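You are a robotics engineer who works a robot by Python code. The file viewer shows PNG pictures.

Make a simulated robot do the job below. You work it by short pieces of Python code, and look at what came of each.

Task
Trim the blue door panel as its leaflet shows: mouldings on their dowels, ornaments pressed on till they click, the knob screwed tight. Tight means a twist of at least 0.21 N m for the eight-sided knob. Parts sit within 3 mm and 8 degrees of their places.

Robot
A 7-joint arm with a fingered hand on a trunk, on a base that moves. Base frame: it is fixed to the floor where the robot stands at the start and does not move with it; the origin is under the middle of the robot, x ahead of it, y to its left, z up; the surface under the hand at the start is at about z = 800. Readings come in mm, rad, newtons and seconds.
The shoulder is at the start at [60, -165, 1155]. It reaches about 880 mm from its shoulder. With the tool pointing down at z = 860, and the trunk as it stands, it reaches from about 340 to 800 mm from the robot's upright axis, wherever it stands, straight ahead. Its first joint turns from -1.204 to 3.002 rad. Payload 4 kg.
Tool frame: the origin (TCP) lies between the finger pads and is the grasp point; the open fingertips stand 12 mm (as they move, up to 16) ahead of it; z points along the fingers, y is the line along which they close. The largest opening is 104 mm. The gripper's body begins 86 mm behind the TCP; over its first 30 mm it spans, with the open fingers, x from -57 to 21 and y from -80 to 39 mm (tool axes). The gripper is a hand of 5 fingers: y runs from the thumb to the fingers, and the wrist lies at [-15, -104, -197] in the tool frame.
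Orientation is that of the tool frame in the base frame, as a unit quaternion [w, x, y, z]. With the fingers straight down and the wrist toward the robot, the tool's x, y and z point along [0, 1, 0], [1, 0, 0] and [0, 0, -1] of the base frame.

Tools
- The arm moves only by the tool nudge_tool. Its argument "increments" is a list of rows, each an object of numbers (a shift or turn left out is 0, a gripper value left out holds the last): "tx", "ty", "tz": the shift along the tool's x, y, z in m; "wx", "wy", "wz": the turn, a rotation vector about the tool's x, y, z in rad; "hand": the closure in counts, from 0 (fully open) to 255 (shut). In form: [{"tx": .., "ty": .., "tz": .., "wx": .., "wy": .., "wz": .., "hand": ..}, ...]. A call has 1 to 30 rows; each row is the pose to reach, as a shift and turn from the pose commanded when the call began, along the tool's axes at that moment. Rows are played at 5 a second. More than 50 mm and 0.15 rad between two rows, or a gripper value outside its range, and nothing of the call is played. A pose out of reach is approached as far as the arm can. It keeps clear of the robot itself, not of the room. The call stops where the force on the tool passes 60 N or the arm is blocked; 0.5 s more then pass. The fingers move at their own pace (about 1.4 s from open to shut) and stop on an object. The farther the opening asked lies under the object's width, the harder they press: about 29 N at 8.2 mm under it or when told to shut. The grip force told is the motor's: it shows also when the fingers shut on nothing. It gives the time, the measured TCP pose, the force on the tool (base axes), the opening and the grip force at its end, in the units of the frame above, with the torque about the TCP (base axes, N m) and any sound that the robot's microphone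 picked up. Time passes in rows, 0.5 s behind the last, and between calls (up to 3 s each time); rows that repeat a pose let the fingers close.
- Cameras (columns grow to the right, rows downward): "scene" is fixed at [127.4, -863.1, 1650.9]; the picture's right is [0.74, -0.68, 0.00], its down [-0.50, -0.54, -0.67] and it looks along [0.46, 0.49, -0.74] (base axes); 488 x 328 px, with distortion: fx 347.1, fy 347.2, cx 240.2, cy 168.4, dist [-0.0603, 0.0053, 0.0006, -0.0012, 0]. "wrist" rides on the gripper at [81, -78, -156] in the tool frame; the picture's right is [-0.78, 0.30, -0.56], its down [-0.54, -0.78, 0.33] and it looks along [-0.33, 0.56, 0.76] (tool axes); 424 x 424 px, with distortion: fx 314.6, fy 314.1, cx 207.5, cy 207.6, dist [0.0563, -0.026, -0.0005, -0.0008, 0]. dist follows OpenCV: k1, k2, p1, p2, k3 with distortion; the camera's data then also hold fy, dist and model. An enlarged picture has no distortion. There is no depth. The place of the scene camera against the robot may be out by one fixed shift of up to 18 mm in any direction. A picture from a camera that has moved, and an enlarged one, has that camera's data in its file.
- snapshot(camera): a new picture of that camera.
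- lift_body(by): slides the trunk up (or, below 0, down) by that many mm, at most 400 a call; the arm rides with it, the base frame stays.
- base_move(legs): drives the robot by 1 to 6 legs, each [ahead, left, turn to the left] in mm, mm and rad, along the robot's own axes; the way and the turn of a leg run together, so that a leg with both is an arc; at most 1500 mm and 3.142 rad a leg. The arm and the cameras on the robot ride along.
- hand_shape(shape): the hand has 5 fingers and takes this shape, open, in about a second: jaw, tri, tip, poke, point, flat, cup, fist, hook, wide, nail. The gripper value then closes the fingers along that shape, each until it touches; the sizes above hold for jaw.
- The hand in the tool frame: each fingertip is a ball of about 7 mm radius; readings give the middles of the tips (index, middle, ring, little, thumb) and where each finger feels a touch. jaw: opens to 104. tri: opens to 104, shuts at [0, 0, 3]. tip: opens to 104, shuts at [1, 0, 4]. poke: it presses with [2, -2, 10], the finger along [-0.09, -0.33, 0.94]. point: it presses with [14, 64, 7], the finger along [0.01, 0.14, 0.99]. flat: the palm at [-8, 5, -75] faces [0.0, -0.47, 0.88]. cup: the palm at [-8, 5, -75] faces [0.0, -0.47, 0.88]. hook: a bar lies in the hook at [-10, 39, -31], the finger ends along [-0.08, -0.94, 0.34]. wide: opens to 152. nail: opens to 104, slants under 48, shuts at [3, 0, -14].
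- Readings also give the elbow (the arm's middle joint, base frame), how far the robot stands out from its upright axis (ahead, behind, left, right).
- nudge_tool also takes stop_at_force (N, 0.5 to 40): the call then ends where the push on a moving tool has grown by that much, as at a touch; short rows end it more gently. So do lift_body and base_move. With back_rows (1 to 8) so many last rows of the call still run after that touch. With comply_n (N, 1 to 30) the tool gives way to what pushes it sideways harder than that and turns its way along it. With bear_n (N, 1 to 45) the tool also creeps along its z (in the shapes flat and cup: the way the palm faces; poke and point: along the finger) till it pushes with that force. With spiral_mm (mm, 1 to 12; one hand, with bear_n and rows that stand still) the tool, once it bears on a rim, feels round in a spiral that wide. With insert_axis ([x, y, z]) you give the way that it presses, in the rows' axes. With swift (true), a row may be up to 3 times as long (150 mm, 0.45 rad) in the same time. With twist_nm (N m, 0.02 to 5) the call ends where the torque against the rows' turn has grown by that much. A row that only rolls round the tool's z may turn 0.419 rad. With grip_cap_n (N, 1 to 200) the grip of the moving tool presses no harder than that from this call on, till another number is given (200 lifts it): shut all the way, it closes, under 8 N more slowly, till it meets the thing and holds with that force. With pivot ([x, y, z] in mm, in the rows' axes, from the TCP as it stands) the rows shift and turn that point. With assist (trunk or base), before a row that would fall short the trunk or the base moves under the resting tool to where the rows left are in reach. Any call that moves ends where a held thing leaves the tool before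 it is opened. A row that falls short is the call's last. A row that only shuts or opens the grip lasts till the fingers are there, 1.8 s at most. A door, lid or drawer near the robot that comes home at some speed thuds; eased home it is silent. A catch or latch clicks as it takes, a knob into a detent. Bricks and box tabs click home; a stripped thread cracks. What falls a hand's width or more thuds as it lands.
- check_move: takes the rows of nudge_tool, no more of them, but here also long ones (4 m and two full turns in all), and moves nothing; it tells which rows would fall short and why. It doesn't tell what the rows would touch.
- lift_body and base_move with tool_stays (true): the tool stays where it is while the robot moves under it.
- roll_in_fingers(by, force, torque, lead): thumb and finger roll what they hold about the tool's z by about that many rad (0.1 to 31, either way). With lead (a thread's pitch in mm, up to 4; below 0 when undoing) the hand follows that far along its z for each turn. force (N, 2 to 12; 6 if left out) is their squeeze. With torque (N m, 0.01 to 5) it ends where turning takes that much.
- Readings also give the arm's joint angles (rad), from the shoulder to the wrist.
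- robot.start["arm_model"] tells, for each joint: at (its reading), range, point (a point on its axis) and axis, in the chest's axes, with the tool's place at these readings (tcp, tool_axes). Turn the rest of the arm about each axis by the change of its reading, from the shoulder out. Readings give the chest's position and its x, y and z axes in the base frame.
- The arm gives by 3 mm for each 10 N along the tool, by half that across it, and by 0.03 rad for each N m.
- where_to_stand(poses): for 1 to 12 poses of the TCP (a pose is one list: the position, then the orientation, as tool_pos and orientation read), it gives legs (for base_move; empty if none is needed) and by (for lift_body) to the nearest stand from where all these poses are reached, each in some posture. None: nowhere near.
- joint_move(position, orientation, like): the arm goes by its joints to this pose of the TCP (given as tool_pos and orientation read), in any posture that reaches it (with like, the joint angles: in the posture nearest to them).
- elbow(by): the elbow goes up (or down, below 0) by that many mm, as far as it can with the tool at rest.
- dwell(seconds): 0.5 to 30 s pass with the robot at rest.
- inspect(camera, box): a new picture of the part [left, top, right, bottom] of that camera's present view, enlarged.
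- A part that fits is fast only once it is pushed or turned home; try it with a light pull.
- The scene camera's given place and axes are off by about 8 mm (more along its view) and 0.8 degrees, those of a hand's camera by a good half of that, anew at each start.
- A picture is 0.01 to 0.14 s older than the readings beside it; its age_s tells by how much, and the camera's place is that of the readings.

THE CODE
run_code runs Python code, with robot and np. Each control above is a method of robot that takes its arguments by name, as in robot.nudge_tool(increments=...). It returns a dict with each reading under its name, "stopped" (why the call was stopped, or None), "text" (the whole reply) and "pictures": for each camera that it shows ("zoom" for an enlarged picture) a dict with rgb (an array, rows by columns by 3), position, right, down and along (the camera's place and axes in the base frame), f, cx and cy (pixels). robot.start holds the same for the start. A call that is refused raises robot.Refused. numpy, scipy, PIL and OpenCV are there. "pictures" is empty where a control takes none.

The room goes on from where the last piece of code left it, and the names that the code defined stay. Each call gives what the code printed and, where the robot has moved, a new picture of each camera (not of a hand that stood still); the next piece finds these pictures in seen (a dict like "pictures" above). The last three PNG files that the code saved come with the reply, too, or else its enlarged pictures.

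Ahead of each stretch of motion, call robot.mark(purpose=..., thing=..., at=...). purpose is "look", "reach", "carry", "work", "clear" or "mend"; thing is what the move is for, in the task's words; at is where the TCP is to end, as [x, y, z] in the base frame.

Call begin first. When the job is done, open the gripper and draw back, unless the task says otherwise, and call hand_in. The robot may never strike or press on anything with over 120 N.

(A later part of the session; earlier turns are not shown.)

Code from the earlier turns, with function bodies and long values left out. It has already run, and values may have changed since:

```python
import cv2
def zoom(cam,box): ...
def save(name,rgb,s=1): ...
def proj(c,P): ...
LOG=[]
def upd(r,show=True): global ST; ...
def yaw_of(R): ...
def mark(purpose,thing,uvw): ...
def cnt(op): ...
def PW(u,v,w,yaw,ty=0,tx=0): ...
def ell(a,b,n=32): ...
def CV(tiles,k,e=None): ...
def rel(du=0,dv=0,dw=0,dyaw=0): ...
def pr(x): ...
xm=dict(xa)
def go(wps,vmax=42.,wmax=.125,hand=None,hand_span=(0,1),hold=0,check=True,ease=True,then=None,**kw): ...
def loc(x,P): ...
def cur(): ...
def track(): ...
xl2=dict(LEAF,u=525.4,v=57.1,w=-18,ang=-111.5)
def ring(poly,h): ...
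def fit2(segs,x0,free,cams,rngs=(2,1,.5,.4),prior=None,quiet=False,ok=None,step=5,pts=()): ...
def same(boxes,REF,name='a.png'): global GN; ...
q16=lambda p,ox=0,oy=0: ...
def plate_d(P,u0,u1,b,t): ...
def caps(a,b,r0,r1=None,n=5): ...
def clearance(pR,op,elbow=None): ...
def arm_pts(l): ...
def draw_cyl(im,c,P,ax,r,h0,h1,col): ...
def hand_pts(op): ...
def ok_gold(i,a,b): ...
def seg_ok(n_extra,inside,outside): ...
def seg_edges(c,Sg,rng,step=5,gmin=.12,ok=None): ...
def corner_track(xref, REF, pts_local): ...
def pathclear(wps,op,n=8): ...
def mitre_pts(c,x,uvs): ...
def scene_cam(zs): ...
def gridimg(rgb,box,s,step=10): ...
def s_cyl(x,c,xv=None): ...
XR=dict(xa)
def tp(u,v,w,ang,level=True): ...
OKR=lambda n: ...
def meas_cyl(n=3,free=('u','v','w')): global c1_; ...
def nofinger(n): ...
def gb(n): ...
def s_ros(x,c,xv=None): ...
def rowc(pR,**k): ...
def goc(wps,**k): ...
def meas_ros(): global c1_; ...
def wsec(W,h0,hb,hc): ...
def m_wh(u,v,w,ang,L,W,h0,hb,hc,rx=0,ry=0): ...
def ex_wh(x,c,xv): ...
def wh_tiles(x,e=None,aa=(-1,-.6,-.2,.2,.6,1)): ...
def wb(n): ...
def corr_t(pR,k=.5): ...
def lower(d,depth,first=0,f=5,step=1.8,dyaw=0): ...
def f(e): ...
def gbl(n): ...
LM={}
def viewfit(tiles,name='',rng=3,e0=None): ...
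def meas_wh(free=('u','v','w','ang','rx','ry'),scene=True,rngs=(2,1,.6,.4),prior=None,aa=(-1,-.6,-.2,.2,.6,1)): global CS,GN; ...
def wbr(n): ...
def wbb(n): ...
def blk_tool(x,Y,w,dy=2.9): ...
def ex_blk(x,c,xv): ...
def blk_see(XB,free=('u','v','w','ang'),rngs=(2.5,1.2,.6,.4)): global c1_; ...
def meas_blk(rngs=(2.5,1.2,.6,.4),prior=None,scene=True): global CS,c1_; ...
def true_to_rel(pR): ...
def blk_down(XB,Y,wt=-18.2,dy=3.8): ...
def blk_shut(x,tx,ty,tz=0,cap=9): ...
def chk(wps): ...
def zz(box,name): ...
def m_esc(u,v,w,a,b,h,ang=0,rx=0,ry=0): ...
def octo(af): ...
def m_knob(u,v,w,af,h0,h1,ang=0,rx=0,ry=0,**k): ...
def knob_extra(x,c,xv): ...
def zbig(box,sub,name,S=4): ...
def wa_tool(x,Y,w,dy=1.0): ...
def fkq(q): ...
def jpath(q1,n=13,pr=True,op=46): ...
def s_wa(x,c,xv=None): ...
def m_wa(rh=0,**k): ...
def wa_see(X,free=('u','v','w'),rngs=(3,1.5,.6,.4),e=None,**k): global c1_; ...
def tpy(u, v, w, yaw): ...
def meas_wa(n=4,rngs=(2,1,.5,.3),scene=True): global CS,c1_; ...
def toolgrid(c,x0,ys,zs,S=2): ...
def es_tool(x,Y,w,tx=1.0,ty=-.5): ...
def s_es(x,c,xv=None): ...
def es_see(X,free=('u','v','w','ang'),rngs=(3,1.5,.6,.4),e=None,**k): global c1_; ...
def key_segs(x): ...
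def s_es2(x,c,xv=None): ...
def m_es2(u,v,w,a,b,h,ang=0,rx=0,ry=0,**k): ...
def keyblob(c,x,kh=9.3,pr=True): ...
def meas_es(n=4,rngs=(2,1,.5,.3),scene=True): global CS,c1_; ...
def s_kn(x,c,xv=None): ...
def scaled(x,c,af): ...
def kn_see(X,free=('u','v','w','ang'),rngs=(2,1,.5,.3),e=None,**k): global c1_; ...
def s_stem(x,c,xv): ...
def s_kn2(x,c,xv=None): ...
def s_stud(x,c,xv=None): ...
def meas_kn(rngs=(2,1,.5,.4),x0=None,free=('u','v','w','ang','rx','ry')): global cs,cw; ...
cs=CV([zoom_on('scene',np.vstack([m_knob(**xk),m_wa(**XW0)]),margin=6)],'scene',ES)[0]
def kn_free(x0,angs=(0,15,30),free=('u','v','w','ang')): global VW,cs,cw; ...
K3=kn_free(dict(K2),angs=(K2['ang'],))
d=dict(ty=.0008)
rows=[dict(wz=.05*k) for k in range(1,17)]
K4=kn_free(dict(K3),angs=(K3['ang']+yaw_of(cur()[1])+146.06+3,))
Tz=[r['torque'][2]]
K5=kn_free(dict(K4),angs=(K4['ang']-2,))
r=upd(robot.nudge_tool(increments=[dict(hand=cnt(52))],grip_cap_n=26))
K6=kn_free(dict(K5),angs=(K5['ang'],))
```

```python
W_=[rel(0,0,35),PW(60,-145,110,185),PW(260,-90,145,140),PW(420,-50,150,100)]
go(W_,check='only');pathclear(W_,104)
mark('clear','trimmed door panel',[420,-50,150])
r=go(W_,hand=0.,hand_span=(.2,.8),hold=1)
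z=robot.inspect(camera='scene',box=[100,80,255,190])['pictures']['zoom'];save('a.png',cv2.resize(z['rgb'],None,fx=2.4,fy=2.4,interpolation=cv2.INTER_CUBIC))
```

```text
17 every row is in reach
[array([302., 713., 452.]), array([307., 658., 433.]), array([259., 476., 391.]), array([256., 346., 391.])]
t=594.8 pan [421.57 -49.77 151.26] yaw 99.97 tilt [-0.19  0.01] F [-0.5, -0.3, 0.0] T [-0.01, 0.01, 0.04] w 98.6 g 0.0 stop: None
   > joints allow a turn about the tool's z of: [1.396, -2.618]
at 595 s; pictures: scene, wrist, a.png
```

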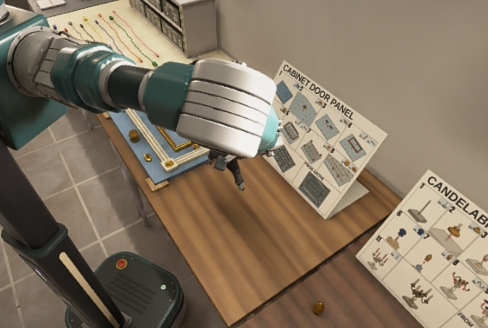

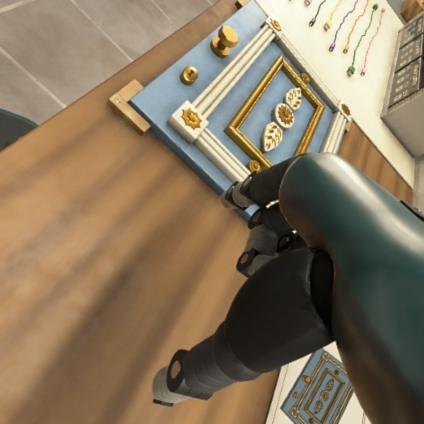

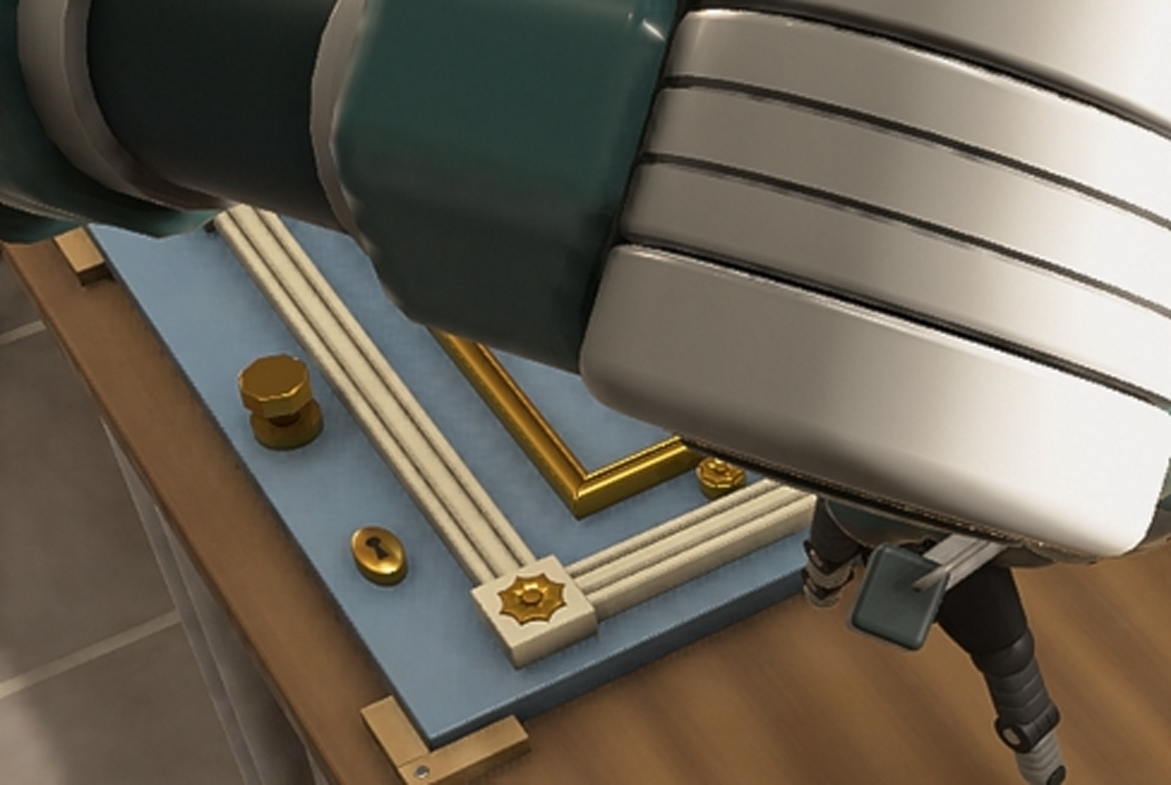

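```python
z=robot.inspect(camera='wrist',box=[150,0,370,220])['pictures']['zoom'];save('a.png',cv2.resize(z['rgb'],None,fx=2.4,fy=2.4,interpolation=cv2.INTER_CUBIC))
tl=[zoom('wrist',b) for b in ([160,10,270,120],[250,10,360,120],[160,90,270,200],[250,90,360,200])]
VW=viewfit(tl);CW=CV(tl,'wrist',VW['e'])
for k,(sg,x,ok) in LM.items():
    print(k,{a:round(float(x[a]),1) for a in('u','v','ang')},end=' -> ')
    try: fit2(sg,x,['u','v','w','ang'] if k!='wash' else ['u','v','w'],CW,rngs=(2,1,.7),ok=ok,prior=dict(u=2,v=2,w=1,ang=3))
    except Exception as e: print('fail',e)
z=robot.inspect(camera='wrist',box=[245,70,325,150])['pictures']['zoom'];save('b.png',cv2.resize(z['rgb'],None,fx=2,fy=2,interpolation=cv2.INTER_CUBIC))
z=robot.inspect(camera='wrist',box=[275,340,360,424])['pictures']['zoom'];save('c.png',cv2.resize(z['rgb'],None,fx=2,fy=2,interpolation=cv2.INTER_CUBIC))
```

```text
view: lines 0 mad 0.000 dowels 0 mad 0.000 marks ['bNL', 'bNR', 'gf', 'gl', 'gn', 'gr', 'key', 'wash', 'wf', 'wl', 'wn', 'wr'] mad 0.127 e [-0.7 -0.2 -0.4  0.5 -0.4  1.4] sd tcp [0.24 0.22 0.33]
gf {'u': 0.0, 'v': 62.1, 'ang': -0.1} -> u=-4.13(0.90) v=62.48(0.24) w=-0.67(0.40) ang=-0.02(0.02) n [21, 79] mad 0.029
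gn {'u': 0.0, 'v': -62.6, 'ang': 180.1} -> u=-5.03(0.74) v=-62.02(0.06) w=-2.52(0.31) ang=180.27(0.01) n [77, 78, 71, 18] mad 0.024
gr {'u': 127.5, 'v': 0.0, 'ang': -89.8} -> u=124.25(0.96) v=0.11(0.17) w=-3.40(0.74) ang=-90.29(0.10) n [61, 15] mad 0.160
gl {'u': -127.0, 'v': 0.0, 'ang': 90.1} -> u=-123.14(0.85) v=-1.27(0.11) w=1.76(0.40) ang=90.04(0.05) n [79, 29] mad 0.035
wr {'u': 185.9, 'v': -0.2, 'ang': 90.0} -> u=188.99(0.35) v=-0.20(2.00) w=3.15(0.32) ang=89.95(0.06) n [86] mad 0.023
wf {'u': 0.6, 'v': 115.1, 'ang': -0.2} -> u=0.59(2.00) v=114.73(0.29) w=0.63(0.37) ang=-0.16(0.04) n [3, 54] mad 0.018
wn {'u': -0.1, 'v': -116.0, 'ang': -0.1} -> u=-0.07(2.00) v=-115.36(0.02) w=-7.03(0.28) ang=0.23(0.01) n [117, 22, 40] mad 0.031
wl {'u': -184.9, 'v': -0.4, 'ang': 89.6} -> u=-184.94(1.48) v=-0.39(2.00) w=0.00(0.67) ang=89.64(0.04) n [54, 17] mad 0.028
bFL {'u': -185.4, 'v': 115.2, 'ang': 88.2} -> u=-185.22(1.88) v=115.65(0.93) w=0.00(1.00) ang=88.43(2.85) n [1] mad 0.012
bFR {'u': 185.4, 'v': 115.2, 'ang': 0.1} -> no edges
bNL {'u': -185.3, 'v': -115.4, 'ang': 182.4} -> u=-186.98(1.21) v=-115.40(0.07) w=-0.24(0.51) ang=181.76(0.20) n [5, 41] mad 0.126
bNR {'u': 185.4, 'v': -115.4, 'ang': 89.5} -> u=184.15(0.24) v=-115.46(0.02) w=-0.77(0.21) ang=89.85(0.08) n [43, 116] mad 0.066
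key {'u': 110.0, 'v': -158.4, 'ang': 0.2} -> u=108.52(0.62) v=-158.72(0.07) w=-1.34(0.47) ang=0.50(0.40) n [40] mad 0.033
wash {'u': -0.0, 'v': -158.3, 'ang': 0.0} -> u=0.01(1.09) v=-158.17(0.09) w=-0.09(0.66) n [36] mad 0.062
at 595 s; pictures: a.png, b.png, c.png
```

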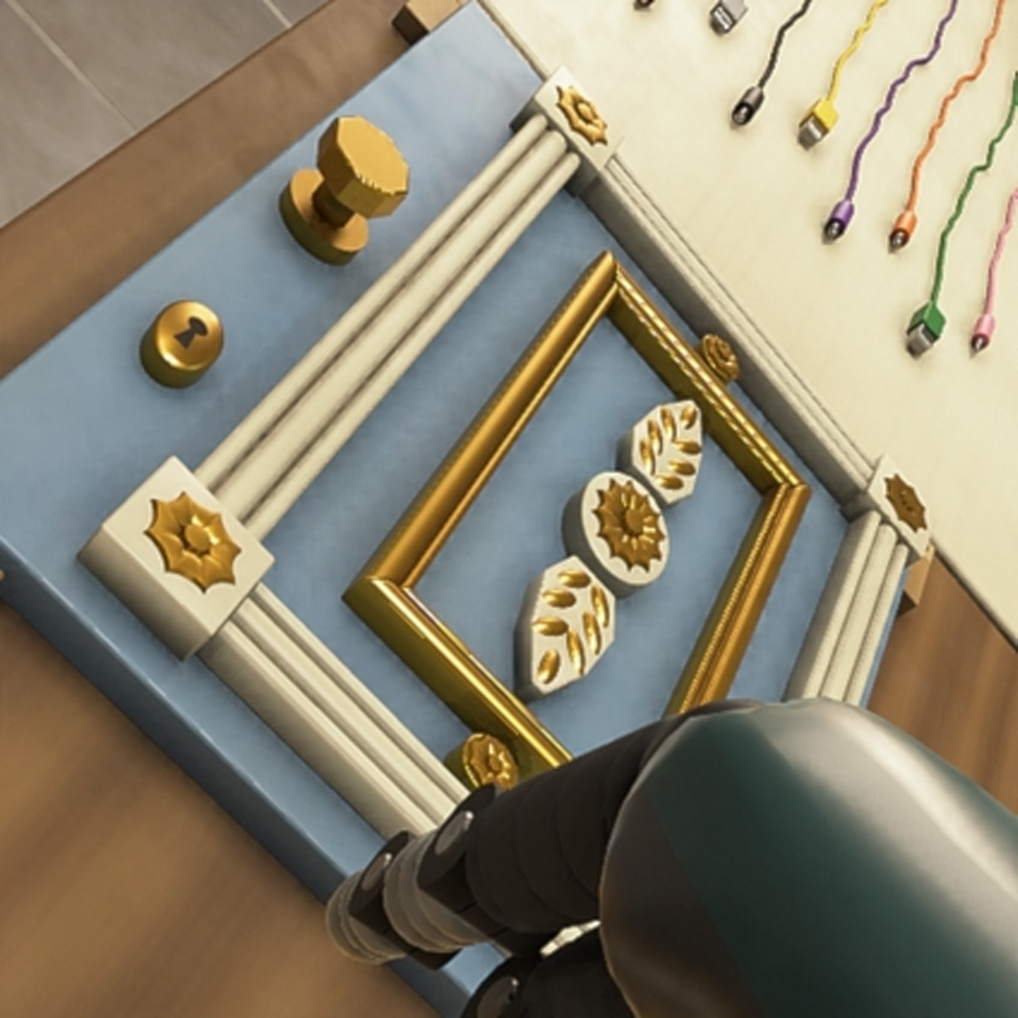

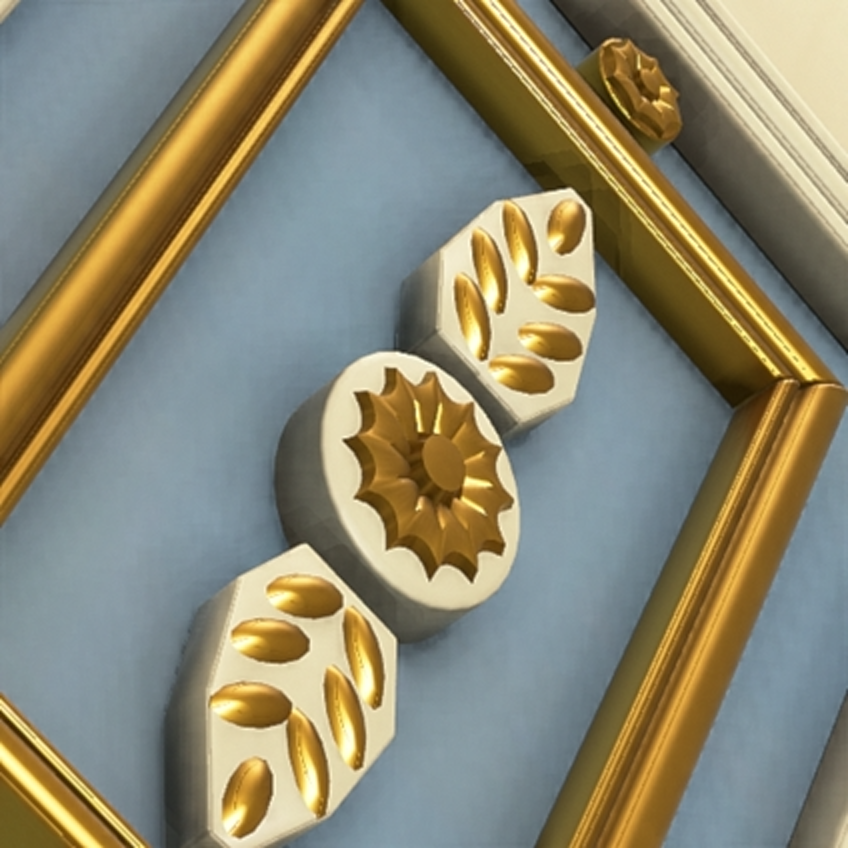

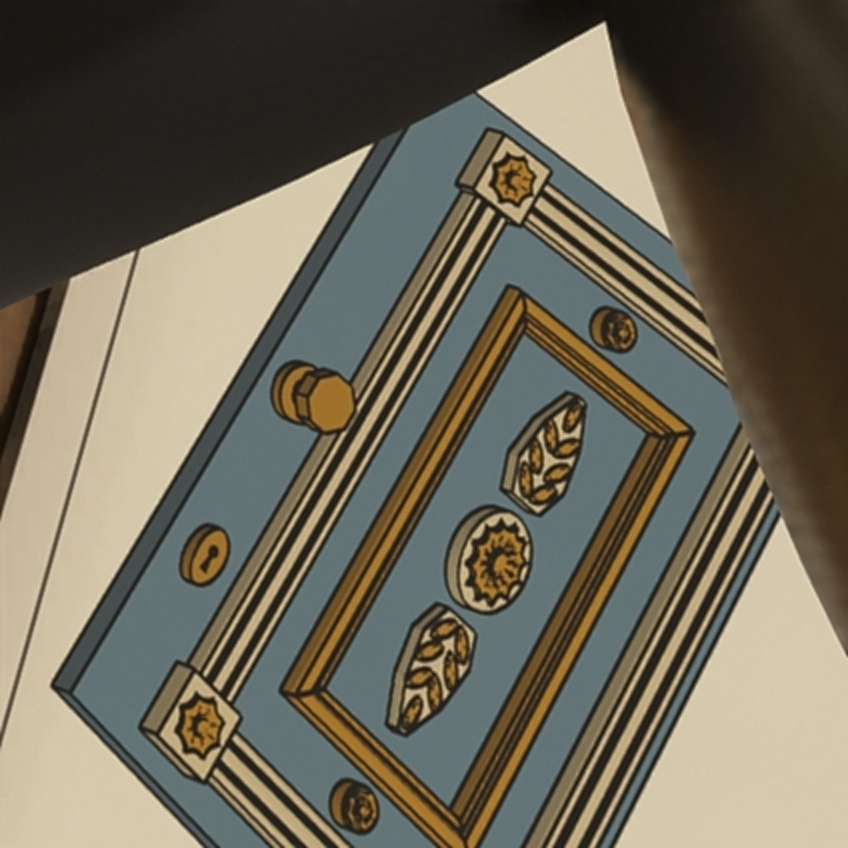

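```python
for k,(sg,x,ok) in LM.items():
    print(k,{a:round(float(x[a]),1) for a in('u','v','ang')},end=' -> ')
    try: fit2(sg,x,['u','v','ang'] if k!='wash' else ['u','v'],CW,rngs=(2,1,.7),ok=ok,prior=dict(u=1,v=1,ang=3))
    except Exception as e: print('fail',e)
zc=CV([zoom('wrist',[160,5,365,210])],'wrist',VW['e'])[0];S=3
im=cv2.resize(zc['rgb'],None,fx=S,fy=S,interpolation=cv2.INTER_CUBIC)
def dr(Sg):
    for A,B in Sg:
        a,b=proj(zc,A)*S+(S-1)/2,proj(zc,B)*S+(S-1)/2;cv2.line(im,tuple(map(int,a)),tuple(map(int,b)),(255,0,255),1,cv2.LINE_AA)
for k,(sg,x,ok) in LM.items(): dr(sg(x,zc))
dr(loc(xm,ring(ell(xm['a'],xm['b']),xm['h'])))
for u_ in (-153.3,153.3): dr(s_cyl(dict(XR,u=u_,v=0,w=0),zc))
L=xl2;P=np.array([[-L['L'],L['y0']],[L['x1'],L['y1']],[L['x2'],L['y2']],[L['L'],L['y3']]]);P=np.vstack([P,(P*[1,-1])[::-1]])
for u_,a_ in ((70,0),(-70,180)): dr(loc(dict(u=u_,v=0,w=0,ang=a_),ring(P,L['h'])))
dr(s_kn(dict(K6,u=.1,v=-158.4),zc))
save('a.png',im)
```

```text
gf {'u': 0.0, 'v': 62.1, 'ang': -0.1} -> u=-1.20(0.20) v=62.08(0.03) ang=-0.02(0.02) n [21, 79] mad 0.048
gn {'u': 0.0, 'v': -62.6, 'ang': 180.1} -> u=-0.27(0.26) v=-62.49(0.01) ang=180.25(0.01) n [77, 79, 73, 18] mad 0.078
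gr {'u': 127.5, 'v': 0.0, 'ang': -89.8} -> u=128.66(0.06) v=-0.51(0.12) ang=-90.56(0.08) n [63, 15] mad 0.177
gl {'u': -127.0, 'v': 0.0, 'ang': 90.1} -> u=-126.85(0.04) v=-0.98(0.09) ang=90.06(0.06) n [79, 29] mad 0.076
wr {'u': 185.9, 'v': -0.2, 'ang': 90.0} -> u=185.78(0.08) v=-0.20(1.00) ang=89.89(0.08) n [87] mad 0.128
wf {'u': 0.6, 'v': 115.1, 'ang': -0.2} -> u=0.59(1.00) v=115.20(0.07) ang=-0.17(0.04) n [2, 54] mad 0.033
wn {'u': -0.1, 'v': -116.0, 'ang': -0.1} -> u=-0.07(1.00) v=-115.84(0.02) ang=0.24(0.01) n [118, 22, 40] mad 0.055
wl {'u': -184.9, 'v': -0.4, 'ang': 89.6} -> u=-184.95(0.04) v=-0.39(1.00) ang=89.64(0.04) n [54, 17] mad 0.028
bFL {'u': -185.4, 'v': 115.2, 'ang': 88.2} -> u=-185.27(0.96) v=115.51(0.63) ang=88.81(2.51) n [1] mad 0.024
bFR {'u': 185.4, 'v': 115.2, 'ang': 0.1} -> no edges
bNL {'u': -185.3, 'v': -115.4, 'ang': 182.4} -> u=-186.40(0.09) v=-115.41(0.06) ang=181.76(0.21) n [5, 41] mad 0.138
bNR {'u': 185.4, 'v': -115.4, 'ang': 89.5} -> u=185.02(0.03) v=-115.44(0.02) ang=89.81(0.08) n [43, 118] mad 0.064
key {'u': 110.0, 'v': -158.4, 'ang': 0.2} -> u=110.25(0.06) v=-158.56(0.04) ang=0.47(0.44) n [40] mad 0.079
wash {'u': -0.0, 'v': -158.3, 'ang': 0.0} -> u=0.15(0.06) v=-158.17(0.08) n [36] mad 0.065
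at 595 s; pictures: a.png
```

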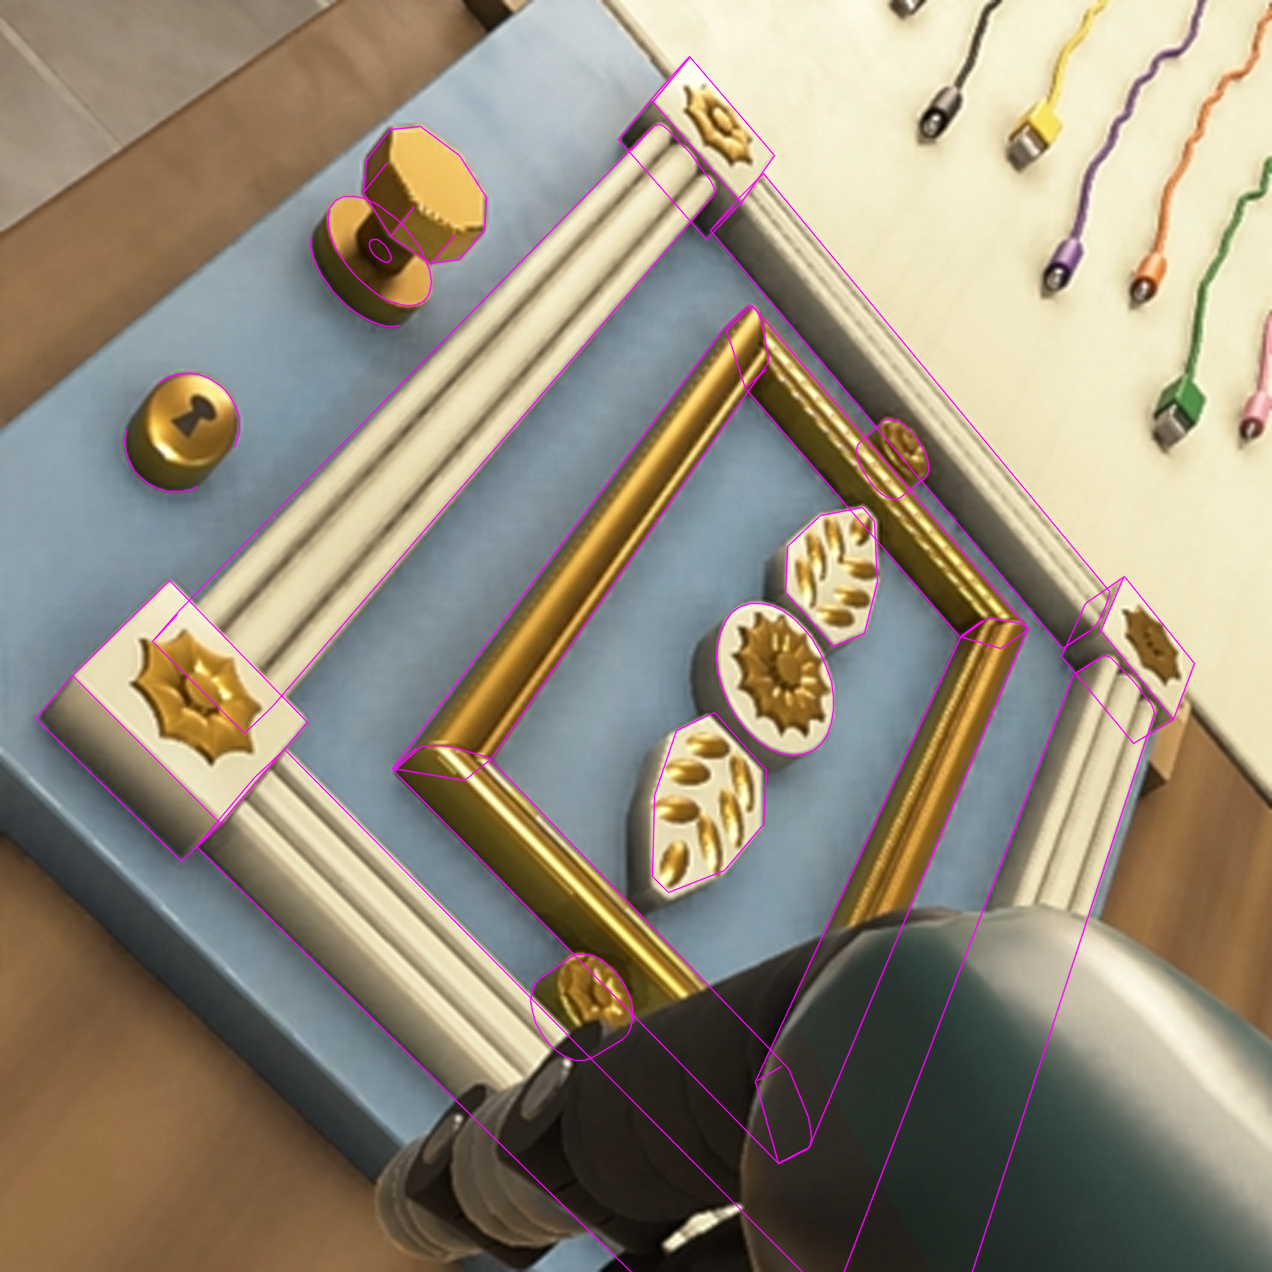

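Request:
hand_in()

```text
Handed in.
```

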